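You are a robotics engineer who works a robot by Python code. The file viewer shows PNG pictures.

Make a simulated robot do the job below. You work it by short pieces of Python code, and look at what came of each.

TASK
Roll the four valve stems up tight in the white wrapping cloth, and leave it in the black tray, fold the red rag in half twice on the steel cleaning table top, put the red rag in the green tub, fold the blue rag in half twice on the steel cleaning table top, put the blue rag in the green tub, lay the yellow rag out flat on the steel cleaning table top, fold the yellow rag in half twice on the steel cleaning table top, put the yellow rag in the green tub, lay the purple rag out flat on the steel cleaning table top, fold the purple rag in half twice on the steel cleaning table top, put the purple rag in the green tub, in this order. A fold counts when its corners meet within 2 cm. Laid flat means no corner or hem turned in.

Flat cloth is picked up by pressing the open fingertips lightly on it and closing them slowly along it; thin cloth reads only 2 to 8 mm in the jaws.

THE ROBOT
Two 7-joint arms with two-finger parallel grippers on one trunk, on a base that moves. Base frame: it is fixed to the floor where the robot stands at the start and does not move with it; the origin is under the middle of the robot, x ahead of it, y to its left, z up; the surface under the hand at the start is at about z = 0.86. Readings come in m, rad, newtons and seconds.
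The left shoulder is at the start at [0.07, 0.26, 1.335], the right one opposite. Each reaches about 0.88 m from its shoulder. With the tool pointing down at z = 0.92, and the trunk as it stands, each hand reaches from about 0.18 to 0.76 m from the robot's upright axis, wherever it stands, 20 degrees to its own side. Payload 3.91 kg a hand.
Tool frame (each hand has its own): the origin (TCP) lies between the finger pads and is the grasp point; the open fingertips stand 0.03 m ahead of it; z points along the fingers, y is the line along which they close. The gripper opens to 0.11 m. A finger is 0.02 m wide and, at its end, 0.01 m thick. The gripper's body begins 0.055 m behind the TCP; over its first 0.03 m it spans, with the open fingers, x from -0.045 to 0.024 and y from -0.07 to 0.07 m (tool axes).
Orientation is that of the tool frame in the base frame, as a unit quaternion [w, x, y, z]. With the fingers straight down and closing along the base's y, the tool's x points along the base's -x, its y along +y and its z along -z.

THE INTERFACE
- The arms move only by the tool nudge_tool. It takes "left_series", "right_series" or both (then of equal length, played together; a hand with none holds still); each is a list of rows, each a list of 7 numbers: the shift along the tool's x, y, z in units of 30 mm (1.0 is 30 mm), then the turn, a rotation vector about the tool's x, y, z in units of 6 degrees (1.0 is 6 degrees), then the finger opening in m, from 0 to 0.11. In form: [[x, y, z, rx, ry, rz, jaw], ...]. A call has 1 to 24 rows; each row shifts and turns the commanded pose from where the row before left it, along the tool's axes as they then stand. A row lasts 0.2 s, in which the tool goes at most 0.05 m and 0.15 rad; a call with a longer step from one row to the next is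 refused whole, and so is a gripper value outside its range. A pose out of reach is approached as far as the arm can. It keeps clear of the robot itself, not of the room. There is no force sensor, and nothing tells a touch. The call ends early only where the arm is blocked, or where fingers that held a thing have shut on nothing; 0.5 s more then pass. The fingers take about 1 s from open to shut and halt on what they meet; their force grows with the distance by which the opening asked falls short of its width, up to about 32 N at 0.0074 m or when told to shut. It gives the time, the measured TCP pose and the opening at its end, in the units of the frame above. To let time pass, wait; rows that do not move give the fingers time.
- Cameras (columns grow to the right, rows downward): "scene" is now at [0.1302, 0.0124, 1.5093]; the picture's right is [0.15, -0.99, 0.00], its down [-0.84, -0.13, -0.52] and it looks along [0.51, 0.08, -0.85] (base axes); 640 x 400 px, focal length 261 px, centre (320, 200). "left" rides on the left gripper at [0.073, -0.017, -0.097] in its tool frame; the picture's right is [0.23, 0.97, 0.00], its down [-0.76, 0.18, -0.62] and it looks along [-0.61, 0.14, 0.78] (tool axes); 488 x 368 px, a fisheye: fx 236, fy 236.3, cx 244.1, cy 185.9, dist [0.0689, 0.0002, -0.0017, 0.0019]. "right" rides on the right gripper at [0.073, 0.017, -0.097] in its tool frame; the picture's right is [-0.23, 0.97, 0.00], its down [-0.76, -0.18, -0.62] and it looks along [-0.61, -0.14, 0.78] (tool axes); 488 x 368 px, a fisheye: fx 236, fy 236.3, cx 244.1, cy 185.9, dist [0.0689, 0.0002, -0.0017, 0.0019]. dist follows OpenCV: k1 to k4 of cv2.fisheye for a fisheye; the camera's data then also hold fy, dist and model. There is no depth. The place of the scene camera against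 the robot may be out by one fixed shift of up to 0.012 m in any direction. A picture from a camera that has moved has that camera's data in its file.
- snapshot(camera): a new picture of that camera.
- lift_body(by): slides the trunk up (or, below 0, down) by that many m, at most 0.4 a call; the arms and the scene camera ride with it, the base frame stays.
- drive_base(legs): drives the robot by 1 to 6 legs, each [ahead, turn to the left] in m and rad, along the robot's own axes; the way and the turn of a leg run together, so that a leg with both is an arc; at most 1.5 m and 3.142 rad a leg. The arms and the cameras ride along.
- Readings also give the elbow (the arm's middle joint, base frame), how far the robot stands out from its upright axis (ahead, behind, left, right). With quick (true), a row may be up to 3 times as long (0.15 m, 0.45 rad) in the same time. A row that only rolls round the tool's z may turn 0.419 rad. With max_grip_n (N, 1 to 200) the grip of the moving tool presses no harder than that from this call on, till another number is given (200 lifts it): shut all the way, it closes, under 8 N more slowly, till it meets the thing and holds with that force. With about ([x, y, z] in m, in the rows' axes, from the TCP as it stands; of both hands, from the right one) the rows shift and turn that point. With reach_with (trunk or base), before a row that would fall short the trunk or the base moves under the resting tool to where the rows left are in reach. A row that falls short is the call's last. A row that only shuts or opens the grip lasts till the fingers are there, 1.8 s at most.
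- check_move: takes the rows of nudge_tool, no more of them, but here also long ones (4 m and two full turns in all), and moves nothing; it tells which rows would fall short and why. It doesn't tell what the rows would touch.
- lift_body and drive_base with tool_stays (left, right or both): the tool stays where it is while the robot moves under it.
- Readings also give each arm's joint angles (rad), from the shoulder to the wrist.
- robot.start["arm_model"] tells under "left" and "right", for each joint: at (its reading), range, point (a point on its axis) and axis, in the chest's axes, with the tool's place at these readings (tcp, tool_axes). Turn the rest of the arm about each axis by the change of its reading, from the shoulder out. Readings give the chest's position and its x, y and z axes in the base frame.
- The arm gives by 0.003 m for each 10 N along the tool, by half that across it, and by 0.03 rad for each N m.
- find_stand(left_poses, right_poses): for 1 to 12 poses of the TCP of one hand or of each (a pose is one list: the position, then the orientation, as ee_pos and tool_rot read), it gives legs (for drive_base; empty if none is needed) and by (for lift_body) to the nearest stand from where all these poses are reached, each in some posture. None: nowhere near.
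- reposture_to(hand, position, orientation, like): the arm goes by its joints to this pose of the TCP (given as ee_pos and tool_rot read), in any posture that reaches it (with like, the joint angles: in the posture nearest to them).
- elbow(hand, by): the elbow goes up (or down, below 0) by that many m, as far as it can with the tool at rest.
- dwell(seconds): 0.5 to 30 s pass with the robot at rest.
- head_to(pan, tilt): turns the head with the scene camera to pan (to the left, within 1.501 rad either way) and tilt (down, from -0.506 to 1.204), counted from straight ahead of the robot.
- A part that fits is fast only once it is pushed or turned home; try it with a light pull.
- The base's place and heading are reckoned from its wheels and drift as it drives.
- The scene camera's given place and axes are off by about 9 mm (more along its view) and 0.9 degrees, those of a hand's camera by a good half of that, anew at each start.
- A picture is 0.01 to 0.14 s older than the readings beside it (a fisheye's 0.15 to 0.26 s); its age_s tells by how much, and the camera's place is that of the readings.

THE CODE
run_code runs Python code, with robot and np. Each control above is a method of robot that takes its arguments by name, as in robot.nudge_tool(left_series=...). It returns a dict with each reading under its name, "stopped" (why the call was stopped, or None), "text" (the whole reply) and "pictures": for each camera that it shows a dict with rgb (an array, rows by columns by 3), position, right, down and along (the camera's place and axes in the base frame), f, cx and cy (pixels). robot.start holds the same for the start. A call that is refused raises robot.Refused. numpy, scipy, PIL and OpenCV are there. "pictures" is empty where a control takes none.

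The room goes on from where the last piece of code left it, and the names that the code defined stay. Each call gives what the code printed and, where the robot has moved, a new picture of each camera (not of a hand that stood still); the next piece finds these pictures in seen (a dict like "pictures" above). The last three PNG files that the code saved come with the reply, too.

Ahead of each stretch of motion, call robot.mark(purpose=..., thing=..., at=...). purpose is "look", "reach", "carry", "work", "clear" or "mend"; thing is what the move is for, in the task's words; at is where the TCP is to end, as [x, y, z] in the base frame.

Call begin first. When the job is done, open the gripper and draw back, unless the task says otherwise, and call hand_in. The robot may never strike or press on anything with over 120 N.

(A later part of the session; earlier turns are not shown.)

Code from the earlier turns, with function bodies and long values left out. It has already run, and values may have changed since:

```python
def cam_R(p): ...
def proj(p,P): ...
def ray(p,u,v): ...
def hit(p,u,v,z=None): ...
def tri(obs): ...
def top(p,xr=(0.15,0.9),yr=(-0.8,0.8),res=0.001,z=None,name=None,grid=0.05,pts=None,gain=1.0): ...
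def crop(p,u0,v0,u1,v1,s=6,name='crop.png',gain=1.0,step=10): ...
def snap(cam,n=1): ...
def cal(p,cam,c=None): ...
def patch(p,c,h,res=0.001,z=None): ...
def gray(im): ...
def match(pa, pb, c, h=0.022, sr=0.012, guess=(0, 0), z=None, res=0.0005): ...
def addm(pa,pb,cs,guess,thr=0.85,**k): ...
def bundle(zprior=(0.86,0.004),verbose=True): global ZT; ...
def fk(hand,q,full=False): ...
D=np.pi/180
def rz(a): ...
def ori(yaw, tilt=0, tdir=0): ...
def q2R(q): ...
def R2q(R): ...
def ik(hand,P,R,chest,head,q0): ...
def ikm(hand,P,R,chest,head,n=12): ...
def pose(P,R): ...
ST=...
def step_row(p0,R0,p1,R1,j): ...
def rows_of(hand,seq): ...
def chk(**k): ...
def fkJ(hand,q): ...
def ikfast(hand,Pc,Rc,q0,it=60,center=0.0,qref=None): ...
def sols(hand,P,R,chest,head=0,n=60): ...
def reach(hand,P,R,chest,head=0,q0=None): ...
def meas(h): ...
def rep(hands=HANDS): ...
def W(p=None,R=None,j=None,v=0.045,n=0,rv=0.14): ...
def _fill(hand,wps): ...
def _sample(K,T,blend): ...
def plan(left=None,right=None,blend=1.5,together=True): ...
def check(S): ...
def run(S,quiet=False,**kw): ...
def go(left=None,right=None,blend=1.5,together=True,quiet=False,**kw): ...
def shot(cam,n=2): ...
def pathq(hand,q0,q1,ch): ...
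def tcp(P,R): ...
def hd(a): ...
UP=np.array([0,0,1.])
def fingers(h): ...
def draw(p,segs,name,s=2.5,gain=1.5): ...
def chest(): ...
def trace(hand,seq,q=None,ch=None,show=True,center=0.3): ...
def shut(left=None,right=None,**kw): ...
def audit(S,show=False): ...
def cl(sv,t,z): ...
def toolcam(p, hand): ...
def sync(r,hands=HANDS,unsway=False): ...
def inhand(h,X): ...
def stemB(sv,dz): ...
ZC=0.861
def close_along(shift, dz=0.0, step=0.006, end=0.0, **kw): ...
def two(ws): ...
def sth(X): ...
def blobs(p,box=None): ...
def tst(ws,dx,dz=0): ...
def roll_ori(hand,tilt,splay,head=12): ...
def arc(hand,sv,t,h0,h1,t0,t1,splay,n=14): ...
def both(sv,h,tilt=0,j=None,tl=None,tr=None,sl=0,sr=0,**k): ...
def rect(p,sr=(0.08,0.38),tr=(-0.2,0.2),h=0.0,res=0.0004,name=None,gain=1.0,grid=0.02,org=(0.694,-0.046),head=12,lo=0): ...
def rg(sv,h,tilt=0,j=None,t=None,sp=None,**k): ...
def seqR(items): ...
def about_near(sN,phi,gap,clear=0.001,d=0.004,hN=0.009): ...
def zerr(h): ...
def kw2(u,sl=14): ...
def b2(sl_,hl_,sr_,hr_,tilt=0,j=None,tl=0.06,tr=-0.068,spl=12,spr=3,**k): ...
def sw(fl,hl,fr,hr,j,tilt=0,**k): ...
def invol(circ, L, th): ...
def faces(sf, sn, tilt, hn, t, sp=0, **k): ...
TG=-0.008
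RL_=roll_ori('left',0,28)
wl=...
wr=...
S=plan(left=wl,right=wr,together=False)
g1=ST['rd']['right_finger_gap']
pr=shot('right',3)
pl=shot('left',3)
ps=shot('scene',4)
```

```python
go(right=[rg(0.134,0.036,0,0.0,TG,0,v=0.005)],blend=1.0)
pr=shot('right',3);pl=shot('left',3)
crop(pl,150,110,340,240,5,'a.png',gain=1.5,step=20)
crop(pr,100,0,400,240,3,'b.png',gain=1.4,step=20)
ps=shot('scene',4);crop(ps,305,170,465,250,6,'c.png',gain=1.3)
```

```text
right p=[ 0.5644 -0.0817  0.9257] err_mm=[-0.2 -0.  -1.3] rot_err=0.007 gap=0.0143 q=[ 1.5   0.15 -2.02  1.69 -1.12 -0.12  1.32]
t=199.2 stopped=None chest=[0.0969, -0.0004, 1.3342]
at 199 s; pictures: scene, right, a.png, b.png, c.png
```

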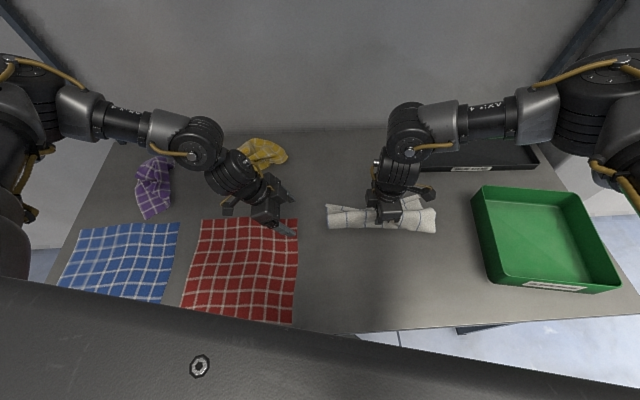

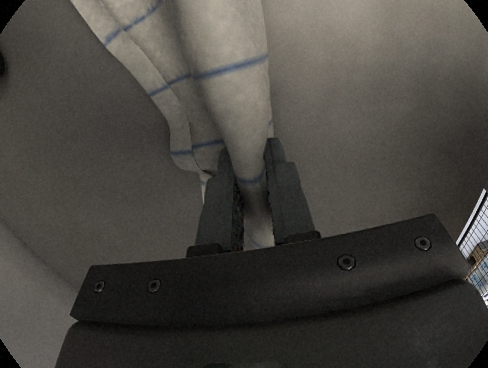

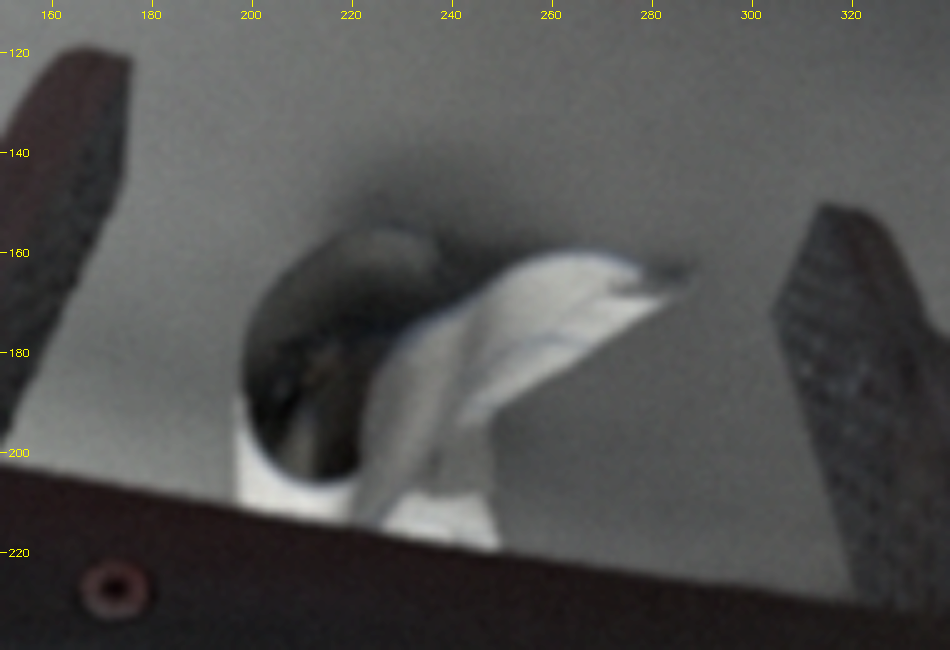

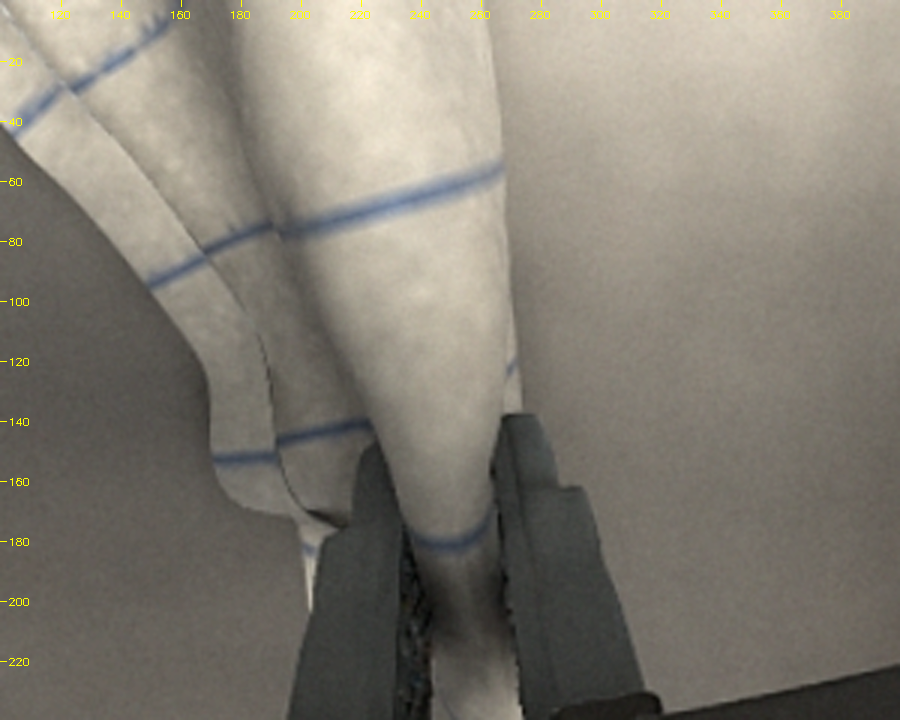

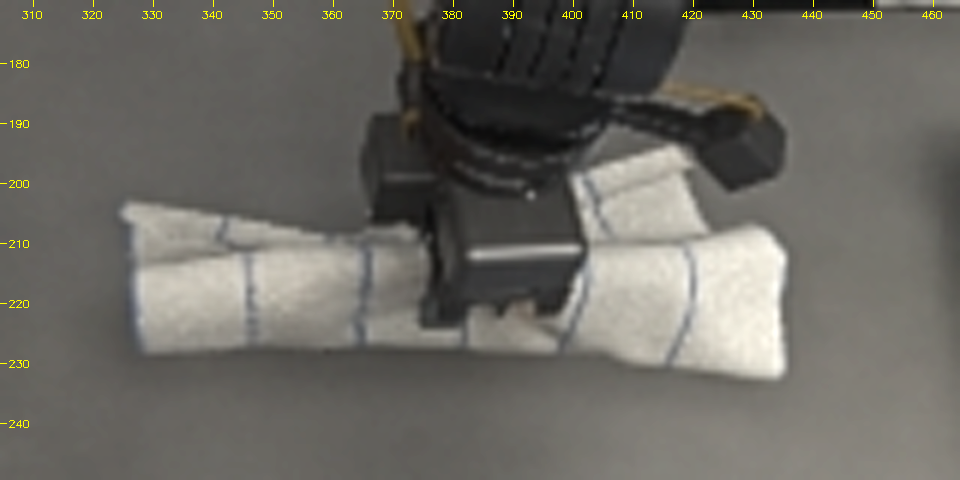

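```python
top(ps,(0.62,1.06),(-0.66,-0.04),0.0007,0.8595+0.03,'a.png',0.05,None,2.2)
for bx,by,hdg in ((0.18,0.005,6),(0.19,0.005,6),(0.18,0.01,12),(0.2,0.0,0),(0.17,0.01,12)):
    out=[]
    for u,h,tilt in ((-0.045,0.10,15),(0.02,0.02,20),(0.02,0.02,25)):
        R=roll_ori('right',tilt,0,head=10);P=np.array([0.873,-0.345,ZC+h])+u*hd(10)
        r=reach('right',tcp(P,R),R,np.array([bx,by,1.334]),hdg);out.append((round(r[0][3],2),round(r[0][1],2),round(r[1]*1000,1)))
    print(bx,by,hdg,out)
```

```text
0.18 0.005 6 [(np.float64(1.45), np.float64(0.89), np.float64(0.0)), (np.float64(1.05), np.float64(0.72), np.float64(0.0)), (np.float64(1.15), np.float64(0.78), np.float64(0.0))]
0.19 0.005 6 [(np.float64(1.5), np.float64(0.91), np.float64(0.0)), (np.float64(1.11), np.float64(0.75), np.float64(0.0)), (np.float64(1.21), np.float64(0.81), np.float64(0.0))]
0.18 0.01 12 [(np.float64(1.56), np.float64(1.07), np.float64(0.0)), (np.float64(1.19), np.float64(0.91), np.float64(0.0)), (np.float64(1.28), np.float64(0.96), np.float64(0.0))]
0.2 0.0 0 [(np.float64(1.44), np.float64(0.74), np.float64(0.0)), (np.float64(1.01), np.float64(0.58), np.float64(0.0)), (np.float64(1.13), np.float64(0.65), np.float64(0.0))]
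0.17 0.01 12 [(np.float64(1.51), np.float64(1.05), np.float64(0.0)), (np.float64(1.13), np.float64(0.88), np.float64(0.0)), (np.float64(1.23), np.float64(0.94), np.float64(0.0))]
at 199 s; pictures: a.png
```

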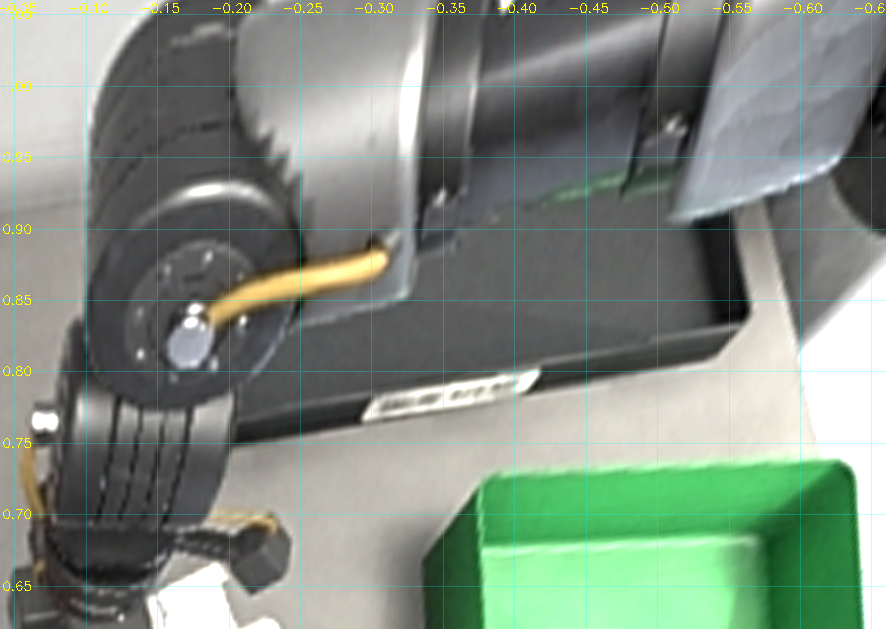

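```python
def tp(P,tilt,j=0.0,head=10,sp=0,**k):
    R=roll_ori('right',tilt,sp,head=head);return W(tcp(P,R),R,j,**k)
wr=[rg(0.13,0.08,2,0.0,TG,0,v=0.015),tp([0.60,-0.11,ZC+0.15],7,head=11,v=0.025),tp([0.665,-0.20,ZC+0.175],12,v=0.03)]
RL_=roll_ori('left',0,10)
wl=[W(tcp(np.array([0.47,0.22,ZC+0.12]),RL_),RL_,0.06,v=0.02)]
S=plan(left=wl,right=wr,together=False);audit(S);run(S)
print(ST['rd']['right_finger_gap'])
pr=shot('right',2);ps=shot('scene',3)
crop(ps,330,100,560,250,4,'a.png',gain=1.3)
```

```text
left rows 12 min elbow 2.07 max step 0.10 max err 0.0000 q2min 0.73 q5min -1.06
right rows 12 min elbow 1.70 max step 0.07 max err 0.0000 q2min 0.14 q5min -1.10
every row is in reach
left p=[0.4704 0.2259 1.0094] err_mm=[ 1.5  0.8 -1.1] rot_err=0.011 gap=0.0612 q=[ 1.73  0.72 -2.12  2.36 -0.98 -0.25  1.73]
right p=[ 0.6588 -0.2015  1.0654] err_mm=[-0.1 -0.4  0.1] rot_err=0.001 gap=0.0143 q=[ 1.78  0.49 -1.96  1.79 -1.16 -0.07  1.11]
t=202.7 stopped=None chest=[0.0971, -0.0006, 1.3346]
0.0143
at 203 s; pictures: scene, right, left, a.png
```

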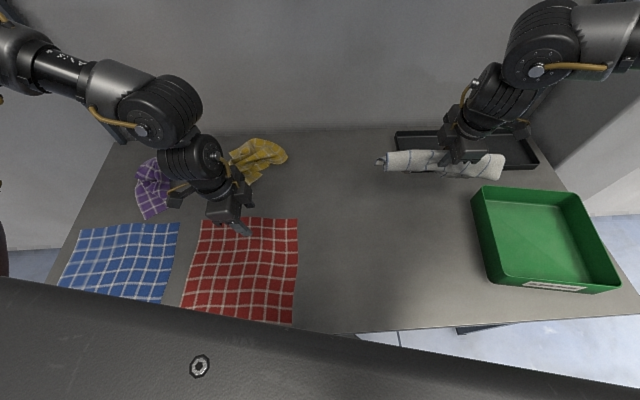

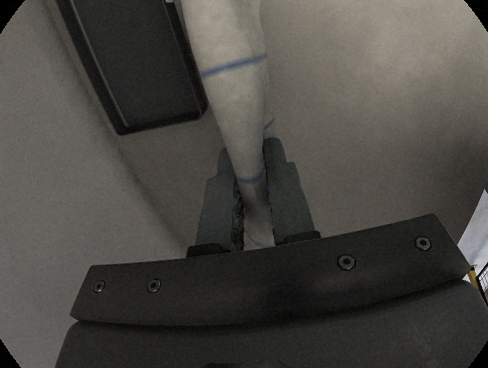

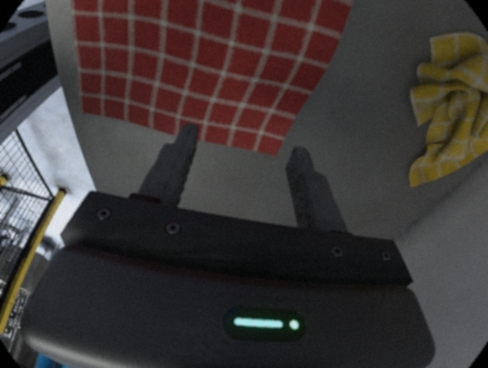

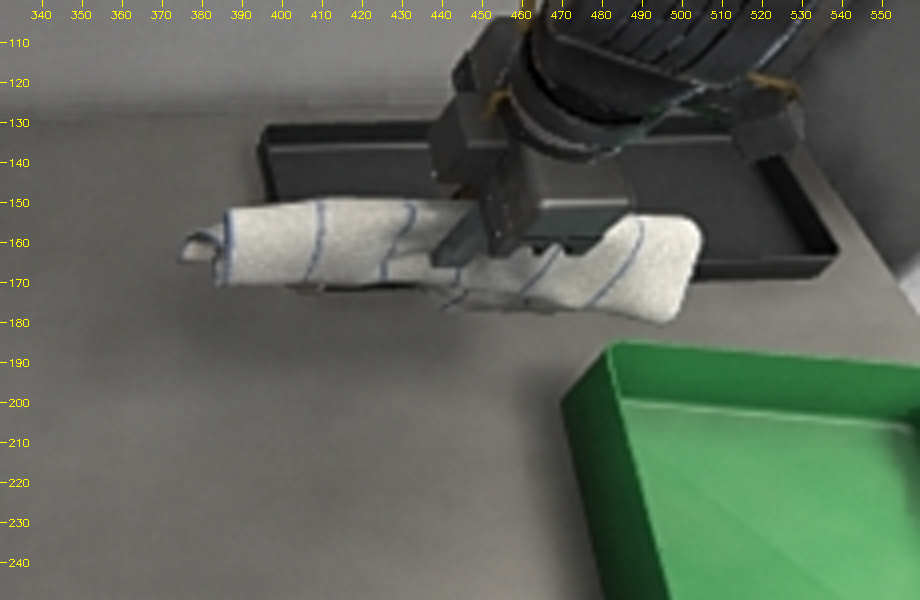

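```python
r=robot.drive_base(legs=[[0.105,0.0]]);print(r['stopped'],r['robot x, y, heading'],r['right_finger_gap'])
sync(r,unsway=True)
TC=np.array([0.873,-0.345,ZC])
def tray(u,h,tilt,j=0.0,v_=0.0,**k): return tp(TC+u*hd(10)+v_*hd(100)+UP*h,tilt,j,**k)
wr=[tray(-0.068,0.155,15,v_=0.06,v=0.03),tray(-0.052,0.115,16,v_=0.008,v=0.025)]
S=plan(right=wr);audit(S);run(S)
pr=shot('right',3);ps=shot('scene',4)
crop(ps,370,110,600,260,4,'a.png',gain=1.6)
crop(pr,60,0,400,260,3,'b.png',gain=1.6,step=20)
```

```text
None [0.2004, -0.0001, 0.003] 0.0143
right rows 8 min elbow 1.55 max step 0.09 max err 0.0000 q2min 0.50 q5min -1.10
every row is in reach
right p=[ 0.8123 -0.3479  1.0045] err_mm=[ 0.  -0.3 -0.3] rot_err=0.003 gap=0.0143 q=[ 1.68  0.75 -2.05  1.58 -0.94 -0.1   0.65]
t=209.9 stopped=None chest=[0.2048, -0.0007, 1.3345]
at 210 s; pictures: scene, right, left, a.png, b.png
```

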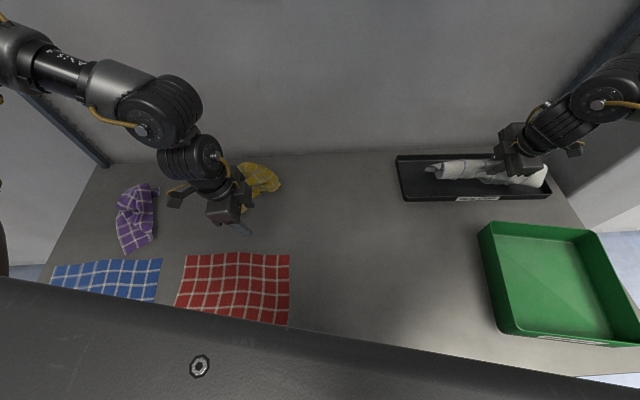

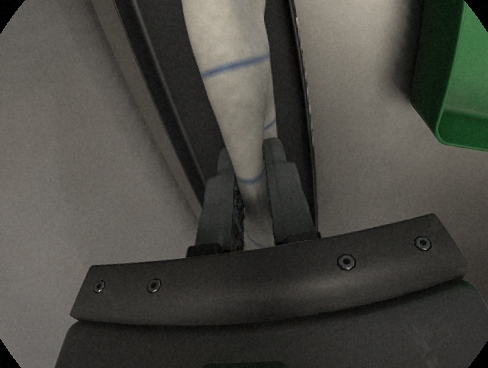

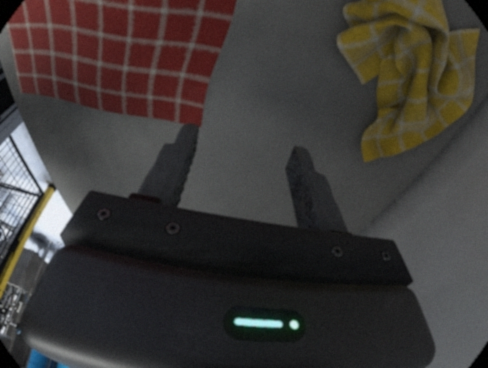

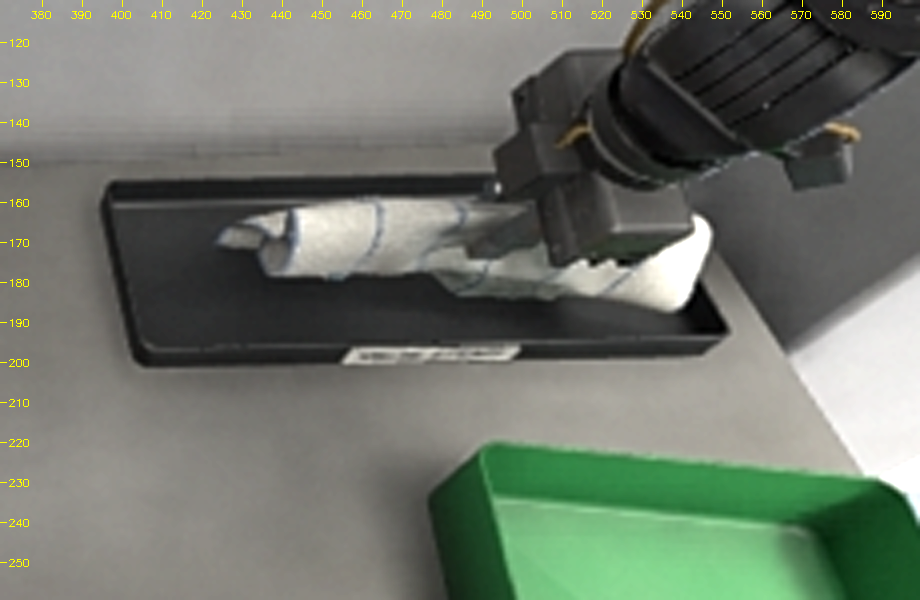

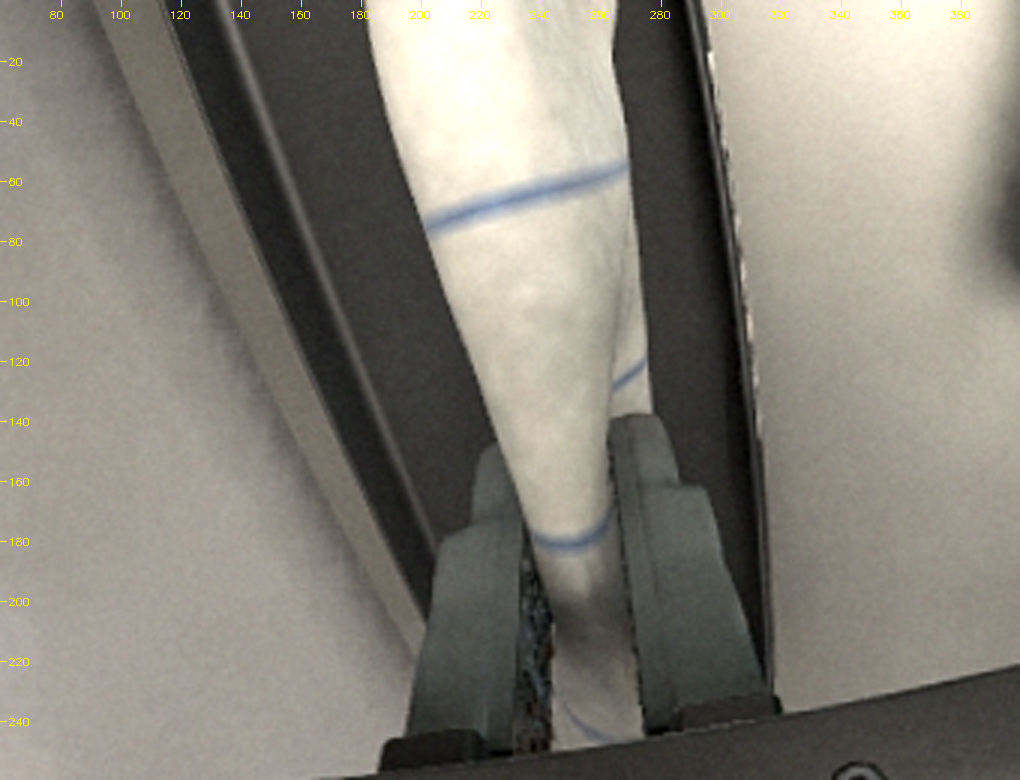

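```python
def uv_(X): d=np.array(X)-TC;return np.round([d@hd(10),d@hd(100),d[2]],3)
print('near rim',[uv_(hit(pr,u,v,0.8595+0.03)) for u,v in ((293,10),(303,90),(313,170))])
print('far floor',[uv_(hit(pr,u,v,0.862)) for u,v in ((136,5),(172,100),(200,170))])
print('far rim',[uv_(hit(pr,u,v,0.8895)) for u,v in ((116,5),(158,100),(196,180))])
print('scene rim corners',[uv_(hit(ps,u,v,0.8895)) for u,v in ((396,155),(404,196),(552,193))],'floor far-left',uv_(hit(ps,398,160,0.862)))
print('roll left end',[uv_(hit(ps,u,v,z)) for u,v,z in ((443,162,1.005),(440,177,0.965),(424,170,0.94))],'right end',[uv_(hit(ps,u,v,z)) for u,v,z in ((546,165,1.005),(540,186,0.96))])
print('tips',uv_(meas('right')[0]+0.03*meas('right')[1][:,2]))
crop(ps,410,145,560,200,7,'a.png',gain=1.4)
```

```text
near rim [array([-0.08 , -0.067,  0.029]), array([-0.078, -0.001,  0.029]), array([-0.08 ,  0.084,  0.029])]
far floor [array([ 0.075, -0.117,  0.001]), array([ 0.073, -0.003,  0.001]), array([0.074, 0.1  , 0.001])]
far rim [array([ 0.076, -0.12 ,  0.028]), array([ 0.07 , -0.014,  0.028]), array([0.065, 0.096, 0.028])]
scene rim corners [array([0.075, 0.206, 0.028]), array([-0.077,  0.209,  0.028]), array([-0.074, -0.211,  0.028])] floor far-left [0.078 0.193 0.001]
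roll left end [array([-0.051,  0.137,  0.144]), array([-0.068,  0.134,  0.104]), array([-0.025,  0.157,  0.079])] right end [array([-0.065, -0.114,  0.144]), array([-0.097, -0.116,  0.099])]
tips [-0.052  0.008  0.115]
at 210 s; pictures: a.png
```

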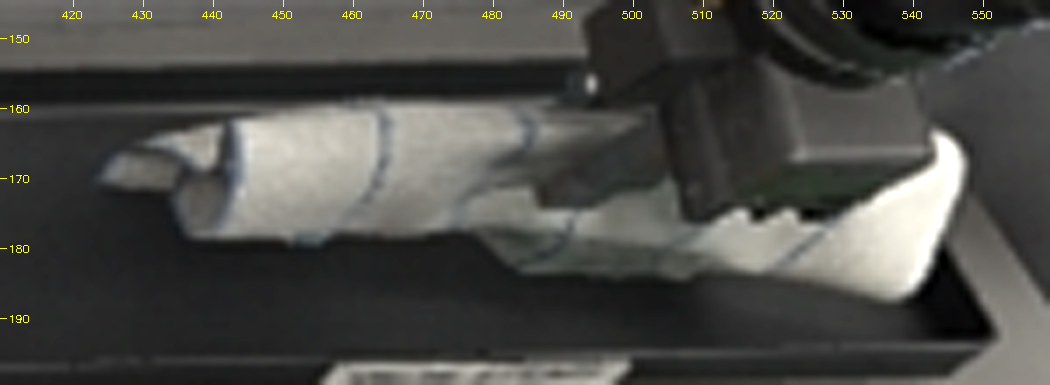

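```python
wr=[tray(-0.047,0.092,16,v_=0.006,v=0.02),tray(-0.034,0.072,17,v_=0.006,v=0.016),tray(-0.011,0.053,18,v_=0.006,v=0.016),tray(0.011,0.040,20,v_=0.006,v=0.014),tray(0.027,0.033,22,v_=0.006,v=0.010),tray(0.028,0.026,22,v_=0.006,v=0.005)]
robot.mark(purpose='carry',thing='white wrapping cloth roll',at=[float(x) for x in wr[-1]['p']])
S=plan(right=wr);audit(S);run(S)
pr=shot('right',3);ps=shot('scene',5)
crop(ps,390,140,560,205,6,'a.png',gain=1.5)
crop(pr,100,0,380,260,3,'b.png',gain=1.4,step=20)
```

```text
right rows 11 min elbow 1.07 max step 0.07 max err 0.0000 q2min 0.61 q5min -1.04
every row is in reach
right p=[ 0.8886 -0.3361  0.9162] err_mm=[0.1 0.1 1.4] rot_err=0.005 gap=0.0143 q=[ 1.46  0.56 -2.07  1.15 -0.68 -0.05  0.48]
t=212.5 stopped=None chest=[0.2045, -0.0004, 1.3338]
at 213 s; pictures: scene, right, a.png, b.png
```

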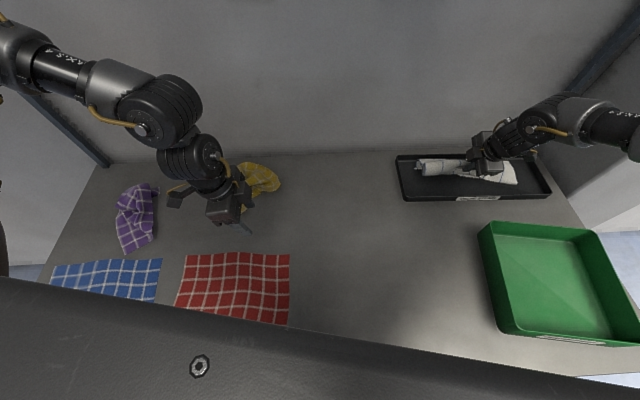

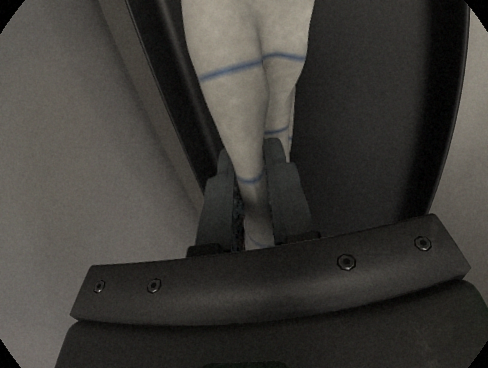

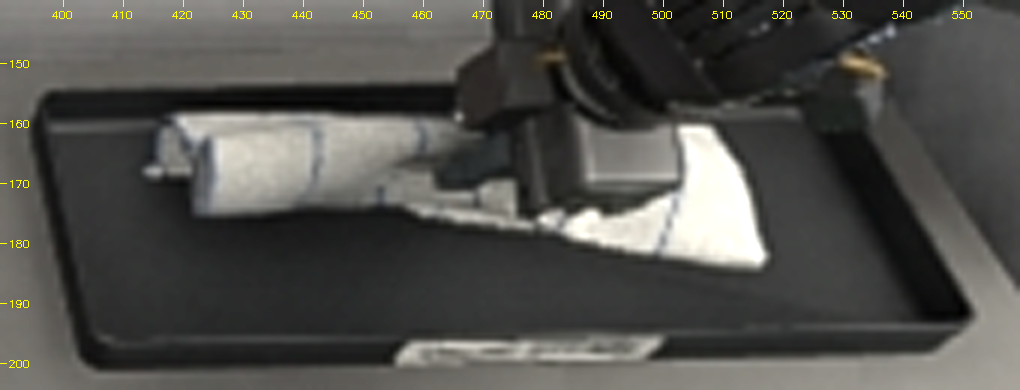

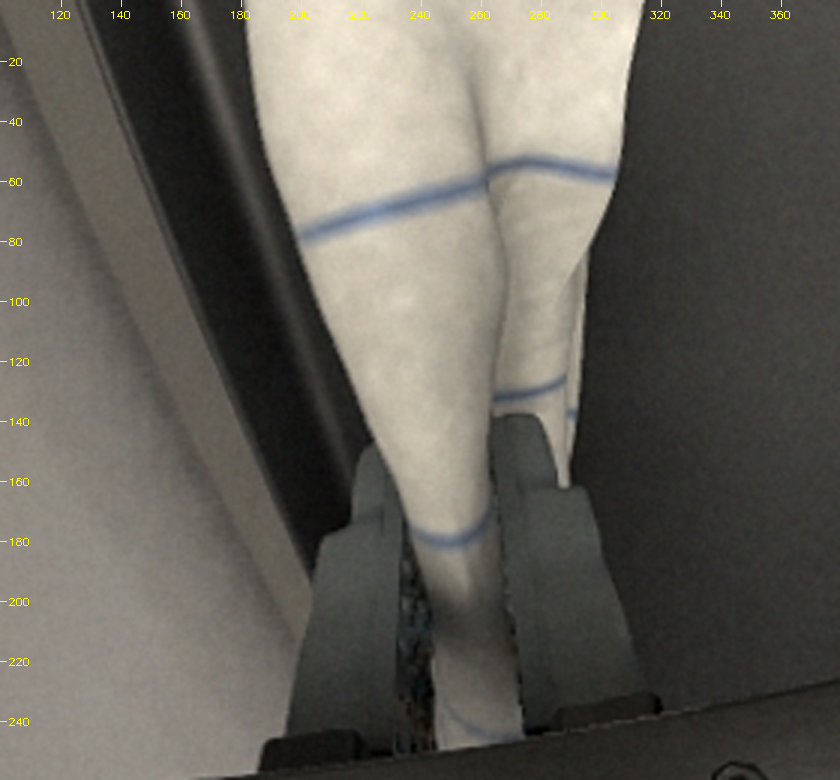

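```python
rect(ps,sr=(-0.11,0.11),tr=(-0.23,0.23),h=0.012,res=0.00045,name='a.png',gain=1.5,org=(0.873,-0.345),head=10,grid=0.02)
rect(pr,sr=(-0.10,0.06),tr=(-0.10,0.10),h=0.012,res=0.00022,name='b.png',gain=1.4,org=(0.873,-0.345),head=10,grid=0.01)
print(uv_(pr['position']),uv_(ps['position']))
```

```text
[-0.029 -0.067  0.136] [-0.47   0.447  0.65 ]
at 213 s; pictures: a.png, b.png
```

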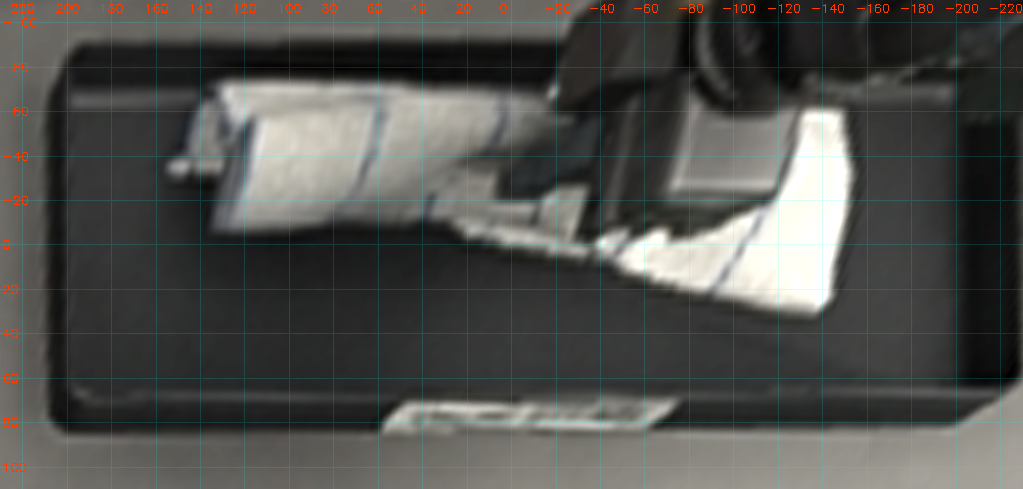

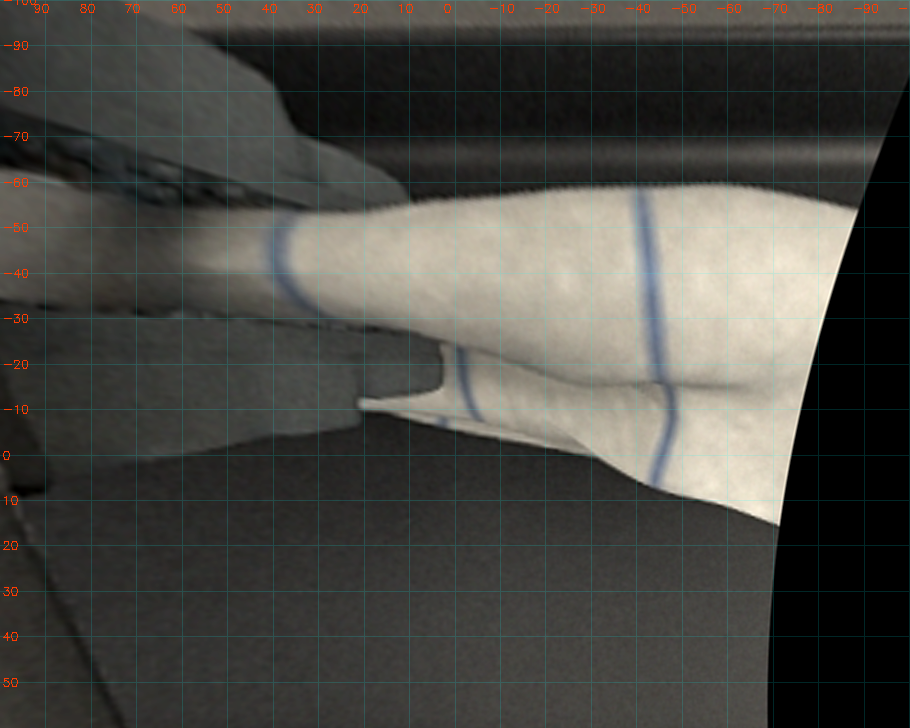

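```python
def tray2(u,h,tilt,j,head,**k): return tp(TC+u*hd(10)+0.006*hd(100)+UP*h,tilt,j,head=head,**k)
robot.mark(purpose='work',thing='white wrapping cloth roll (roll it onto its loose end)',at=[float(x) for x in tray2(0.013,0.025,24,0,5)['p']])
go(right=[tray2(0.020,0.027,23,0.0,7,v=0.005),tray2(0.013,0.025,24,0.0,5,v=0.005)],blend=1.0)
pr=shot('right',3);ps=shot('scene',5)
rect(ps,sr=(-0.11,0.11),tr=(-0.23,0.23),h=0.012,res=0.00045,name='a.png',gain=1.5,org=(0.873,-0.345),head=10,grid=0.02)
rect(pr,sr=(-0.10,0.06),tr=(-0.10,0.10),h=0.012,res=0.00022,name='b.png',gain=1.4,org=(0.873,-0.345),head=10,grid=0.01)
```

```text
right p=[ 0.8728 -0.3381  0.9135] err_mm=[ 0.2 -0.2  0.1] rot_err=0.004 gap=0.0143 q=[ 1.45  0.62 -2.04  1.27 -0.67 -0.18  0.58]
t=214.6 stopped=None chest=[0.2042, -0.0004, 1.3338]
at 215 s; pictures: scene, right, a.png, b.png
```

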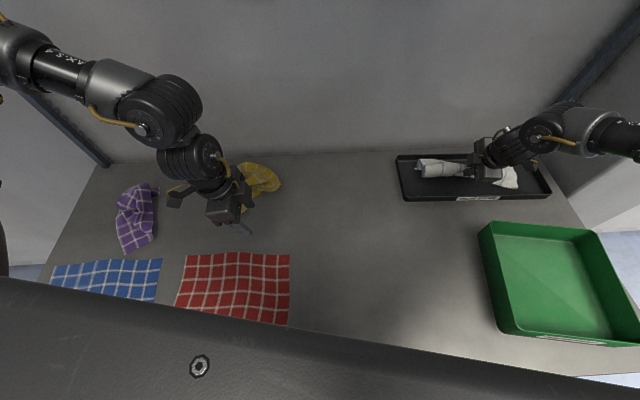

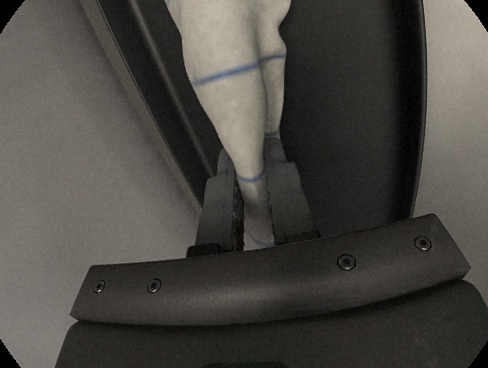

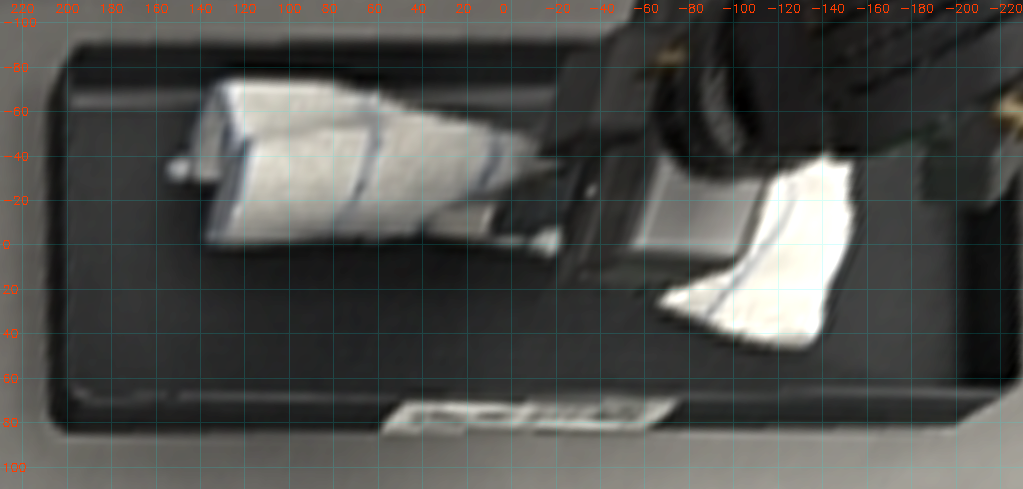

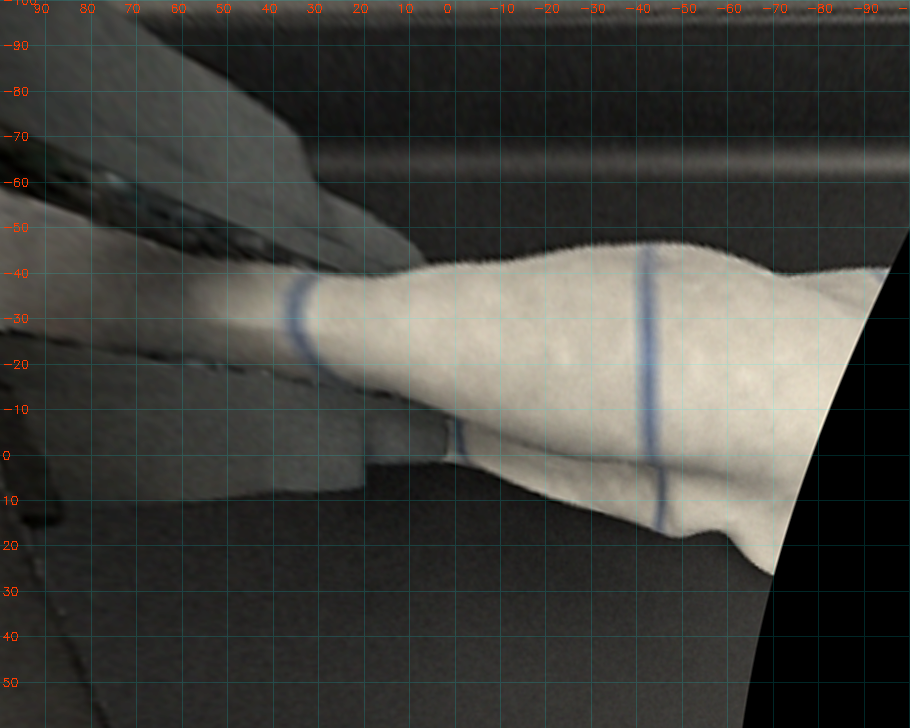

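```python
robot.mark(purpose='clear',thing='white wrapping cloth roll',at=[float(x) for x in tray2(-0.01,0.11,20,0.06,5)['p']])
S=plan(right=[tray2(0.013,0.022,24,0.0,5,v=0.003),tray2(0.013,0.022,24,0.018,5,n=2),tray2(0.013,0.023,24,0.028,5,n=2),tray2(0.012,0.027,24,0.045,5,n=2),tray2(0.006,0.045,23,0.06,5,v=0.012),tray2(-0.005,0.10,20,0.08,7,v=0.025)],blend=1.0)
run(S)
pr=shot('right',4);ps=shot('scene',6)
rect(ps,sr=(-0.11,0.11),tr=(-0.23,0.23),h=0.02,res=0.00045,name='a.png',gain=1.5,org=(0.873,-0.345),head=10,grid=0.02)
rect(pr,sr=(-0.10,0.08),tr=(-0.18,0.17),h=0.02,res=0.00035,name='b.png',gain=1.4,org=(0.873,-0.345),head=10,grid=0.02)
crop(ps,390,140,560,205,6,'c.png',gain=1.5)
```

```text
right p=[ 0.8569 -0.3419  0.9897] err_mm=[ 0.1 -0.7  0.5] rot_err=0.006 gap=0.0796 q=[ 1.61  0.68 -2.03  1.41 -0.86 -0.11  0.63]
t=222.4 stopped=None chest=[0.204, -0.0005, 1.3363]
at 222 s; pictures: scene, right, a.png, b.png, c.png
```

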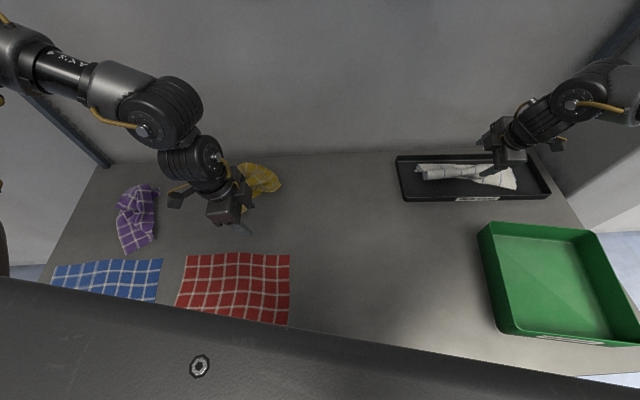

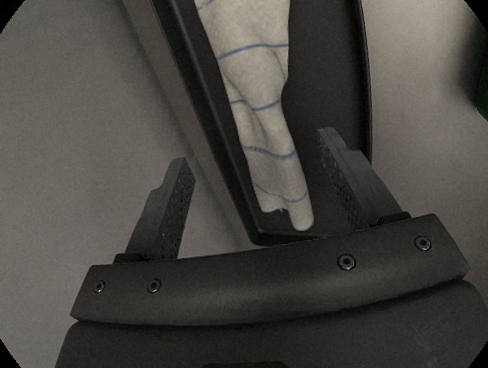

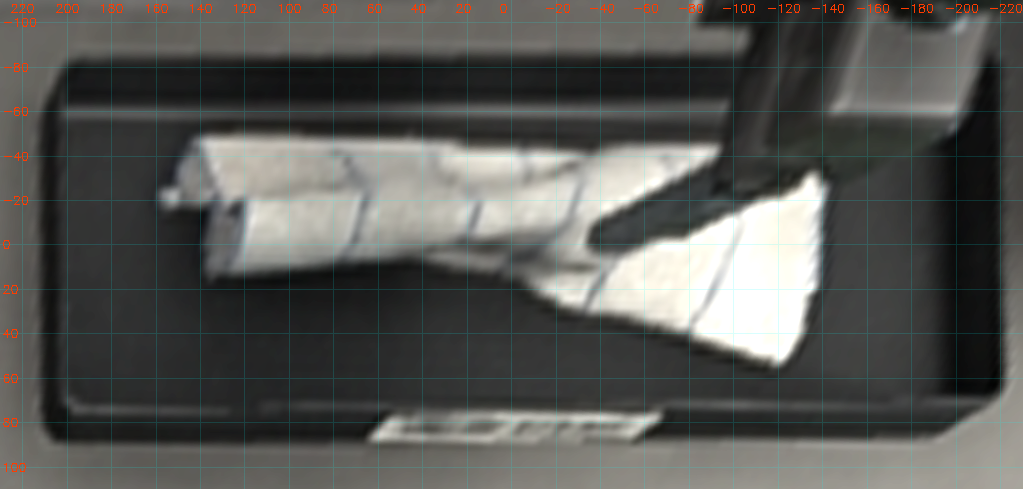

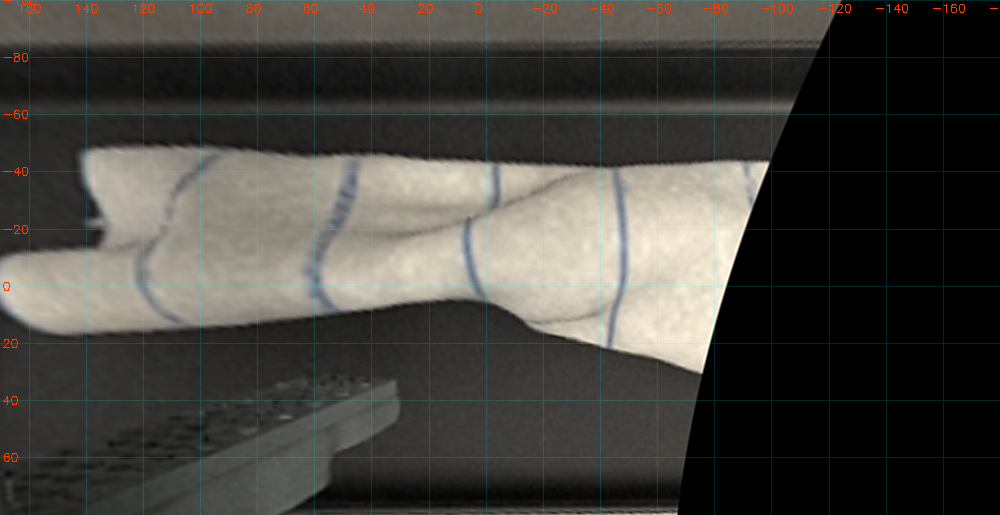

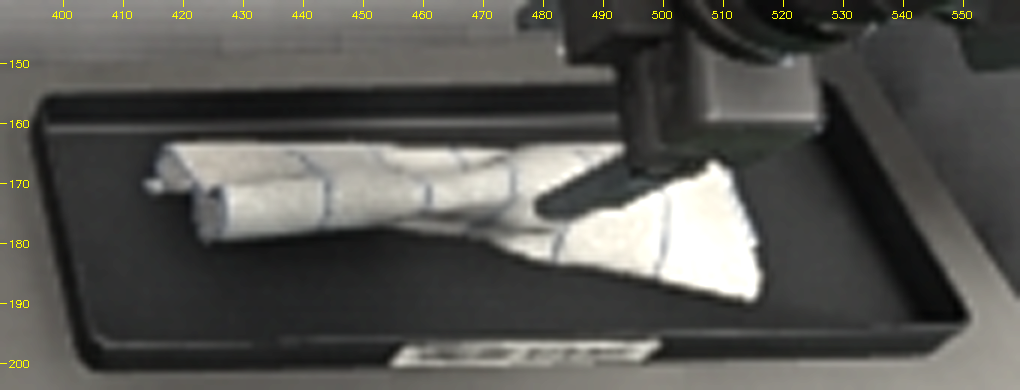

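```python
def tray3(u,v_,h,tilt,j,head=8,**k): return tp(TC+u*hd(10)+v_*hd(100)+UP*h,tilt,j,head=head,**k)
for tilt in (5,8,11):
    S=plan(right=[tray3(0.002,-0.07,0.065,tilt+3,0.10,v=0.025),tray3(0.002,-0.07,0.012,tilt,0.10,v=0.012)]);print(tilt);audit(S)
robot.mark(purpose='work',thing='white wrapping cloth roll (gather its cap end)',at=[float(x) for x in tray3(0.002,-0.07,0.012,9,0.1)['p']])
go(right=[tray3(0.0,-0.07,0.07,13,0.10,v=0.025)])
pr=shot('right',4);ps=shot('scene',6)
rect(pr,sr=(-0.10,0.09),tr=(-0.19,0.12),h=0.015,res=0.0003,name='b.png',gain=1.4,org=(0.873,-0.345),head=10,grid=0.01)
crop(ps,390,140,560,205,6,'c.png',gain=1.3)
print(uv_(pr['position']))
```

```text
5
right rows 10 min elbow 0.50 max step 0.21 max err 0.0000 q2min 0.34 q5min -1.09
every row is in reach
8
right rows 10 min elbow 0.55 max step 0.17 max err 0.0000 q2min 0.42 q5min -1.07
every row is in reach
11
right rows 10 min elbow 0.64 max step 0.13 max err 0.0000 q2min 0.50 q5min -1.04
every row is in reach
right p=[ 0.8787 -0.4154  0.9611] err_mm=[ 0.2 -0.5  0.9] rot_err=0.002 gap=0.0986 q=[ 1.55  0.61 -2.09  1.   -0.88  0.18  0.37]
t=224.0 stopped=None chest=[0.2038, -0.0003, 1.3363]
[-0.042 -0.142  0.187]
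at 224 s; pictures: scene, right, b.png, c.png
```

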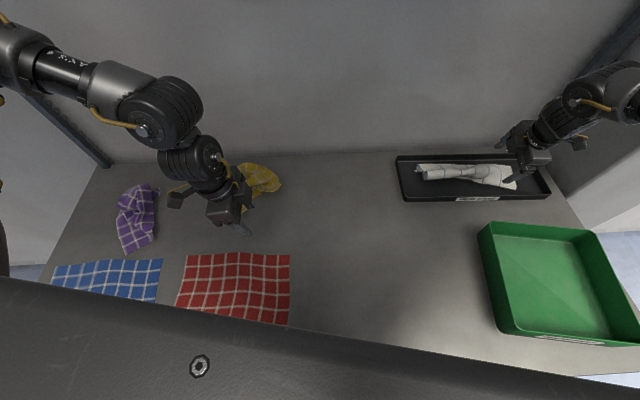

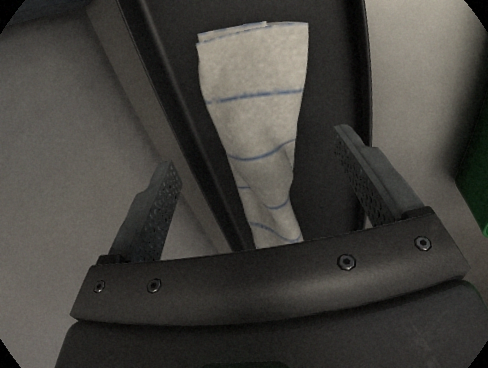

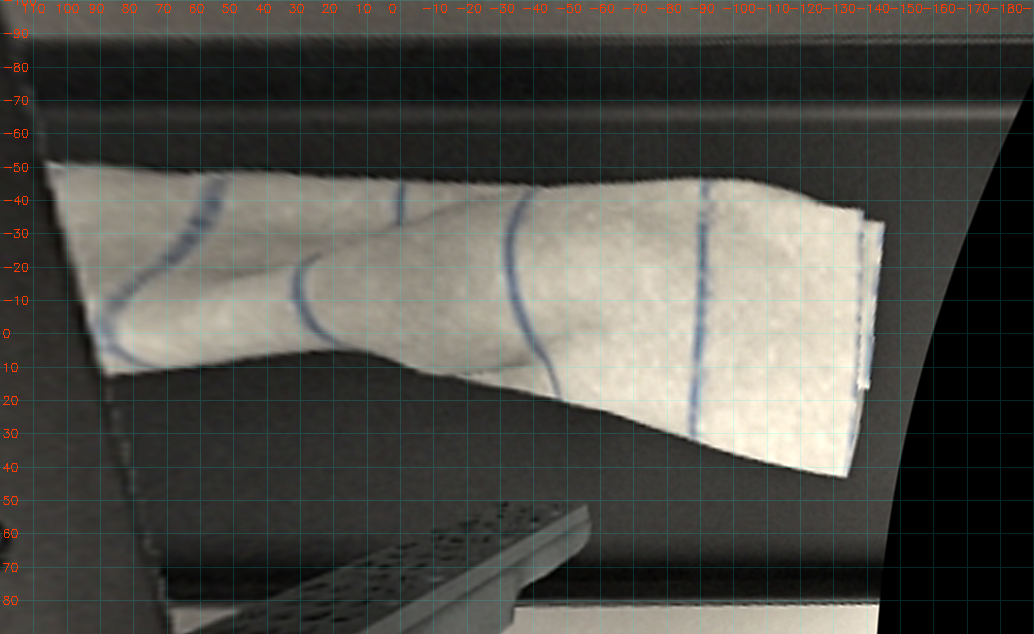

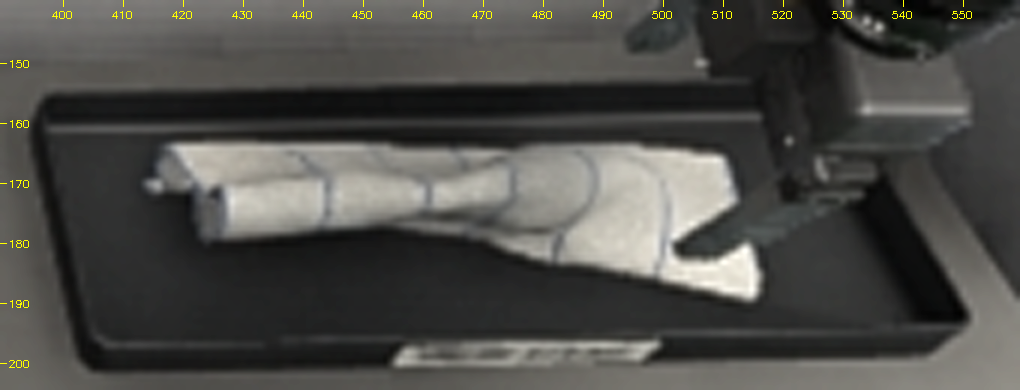

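```python
def tf(uf,un,tilt,hn,v_=-0.078,**k):
    g=(uf-un)/np.cos(tilt*D);return tray3((uf+un)/2,v_,hn+(g/2+0.008)*np.sin(tilt*D),tilt,g,head=5,**k)
S=plan(right=[tf(0.052,-0.041,17,0.02,v=0.018),tf(0.052,-0.040,17,0.004,v=0.007),tf(0.049,-0.022,19,0.004,n=3),tf(0.045,-0.003,21,0.005,n=4),tf(0.045,-0.003,21,0.005,n=1)],blend=1.0);audit(S)
run(S)
pr=shot('right',4)
rect(pr,sr=(-0.10,0.09),tr=(-0.19,0.12),h=0.015,res=0.0003,name='b.png',gain=1.4,org=(0.873,-0.345),head=10,grid=0.01)
```

```text
right rows 14 min elbow 0.82 max step 0.13 max err 0.0000 q2min 0.62 q5min -0.97
every row is in reach
right p=[ 0.8965 -0.4186  0.9064] err_mm=[-0.   0.5  0.3] rot_err=0.003 gap=0.0510 q=[ 1.4   0.6  -2.04  0.93 -0.68  0.08  0.38]
t=226.8 stopped=None chest=[0.2038, -0.0004, 1.3363]
at 227 s; pictures: scene, right, b.png
```

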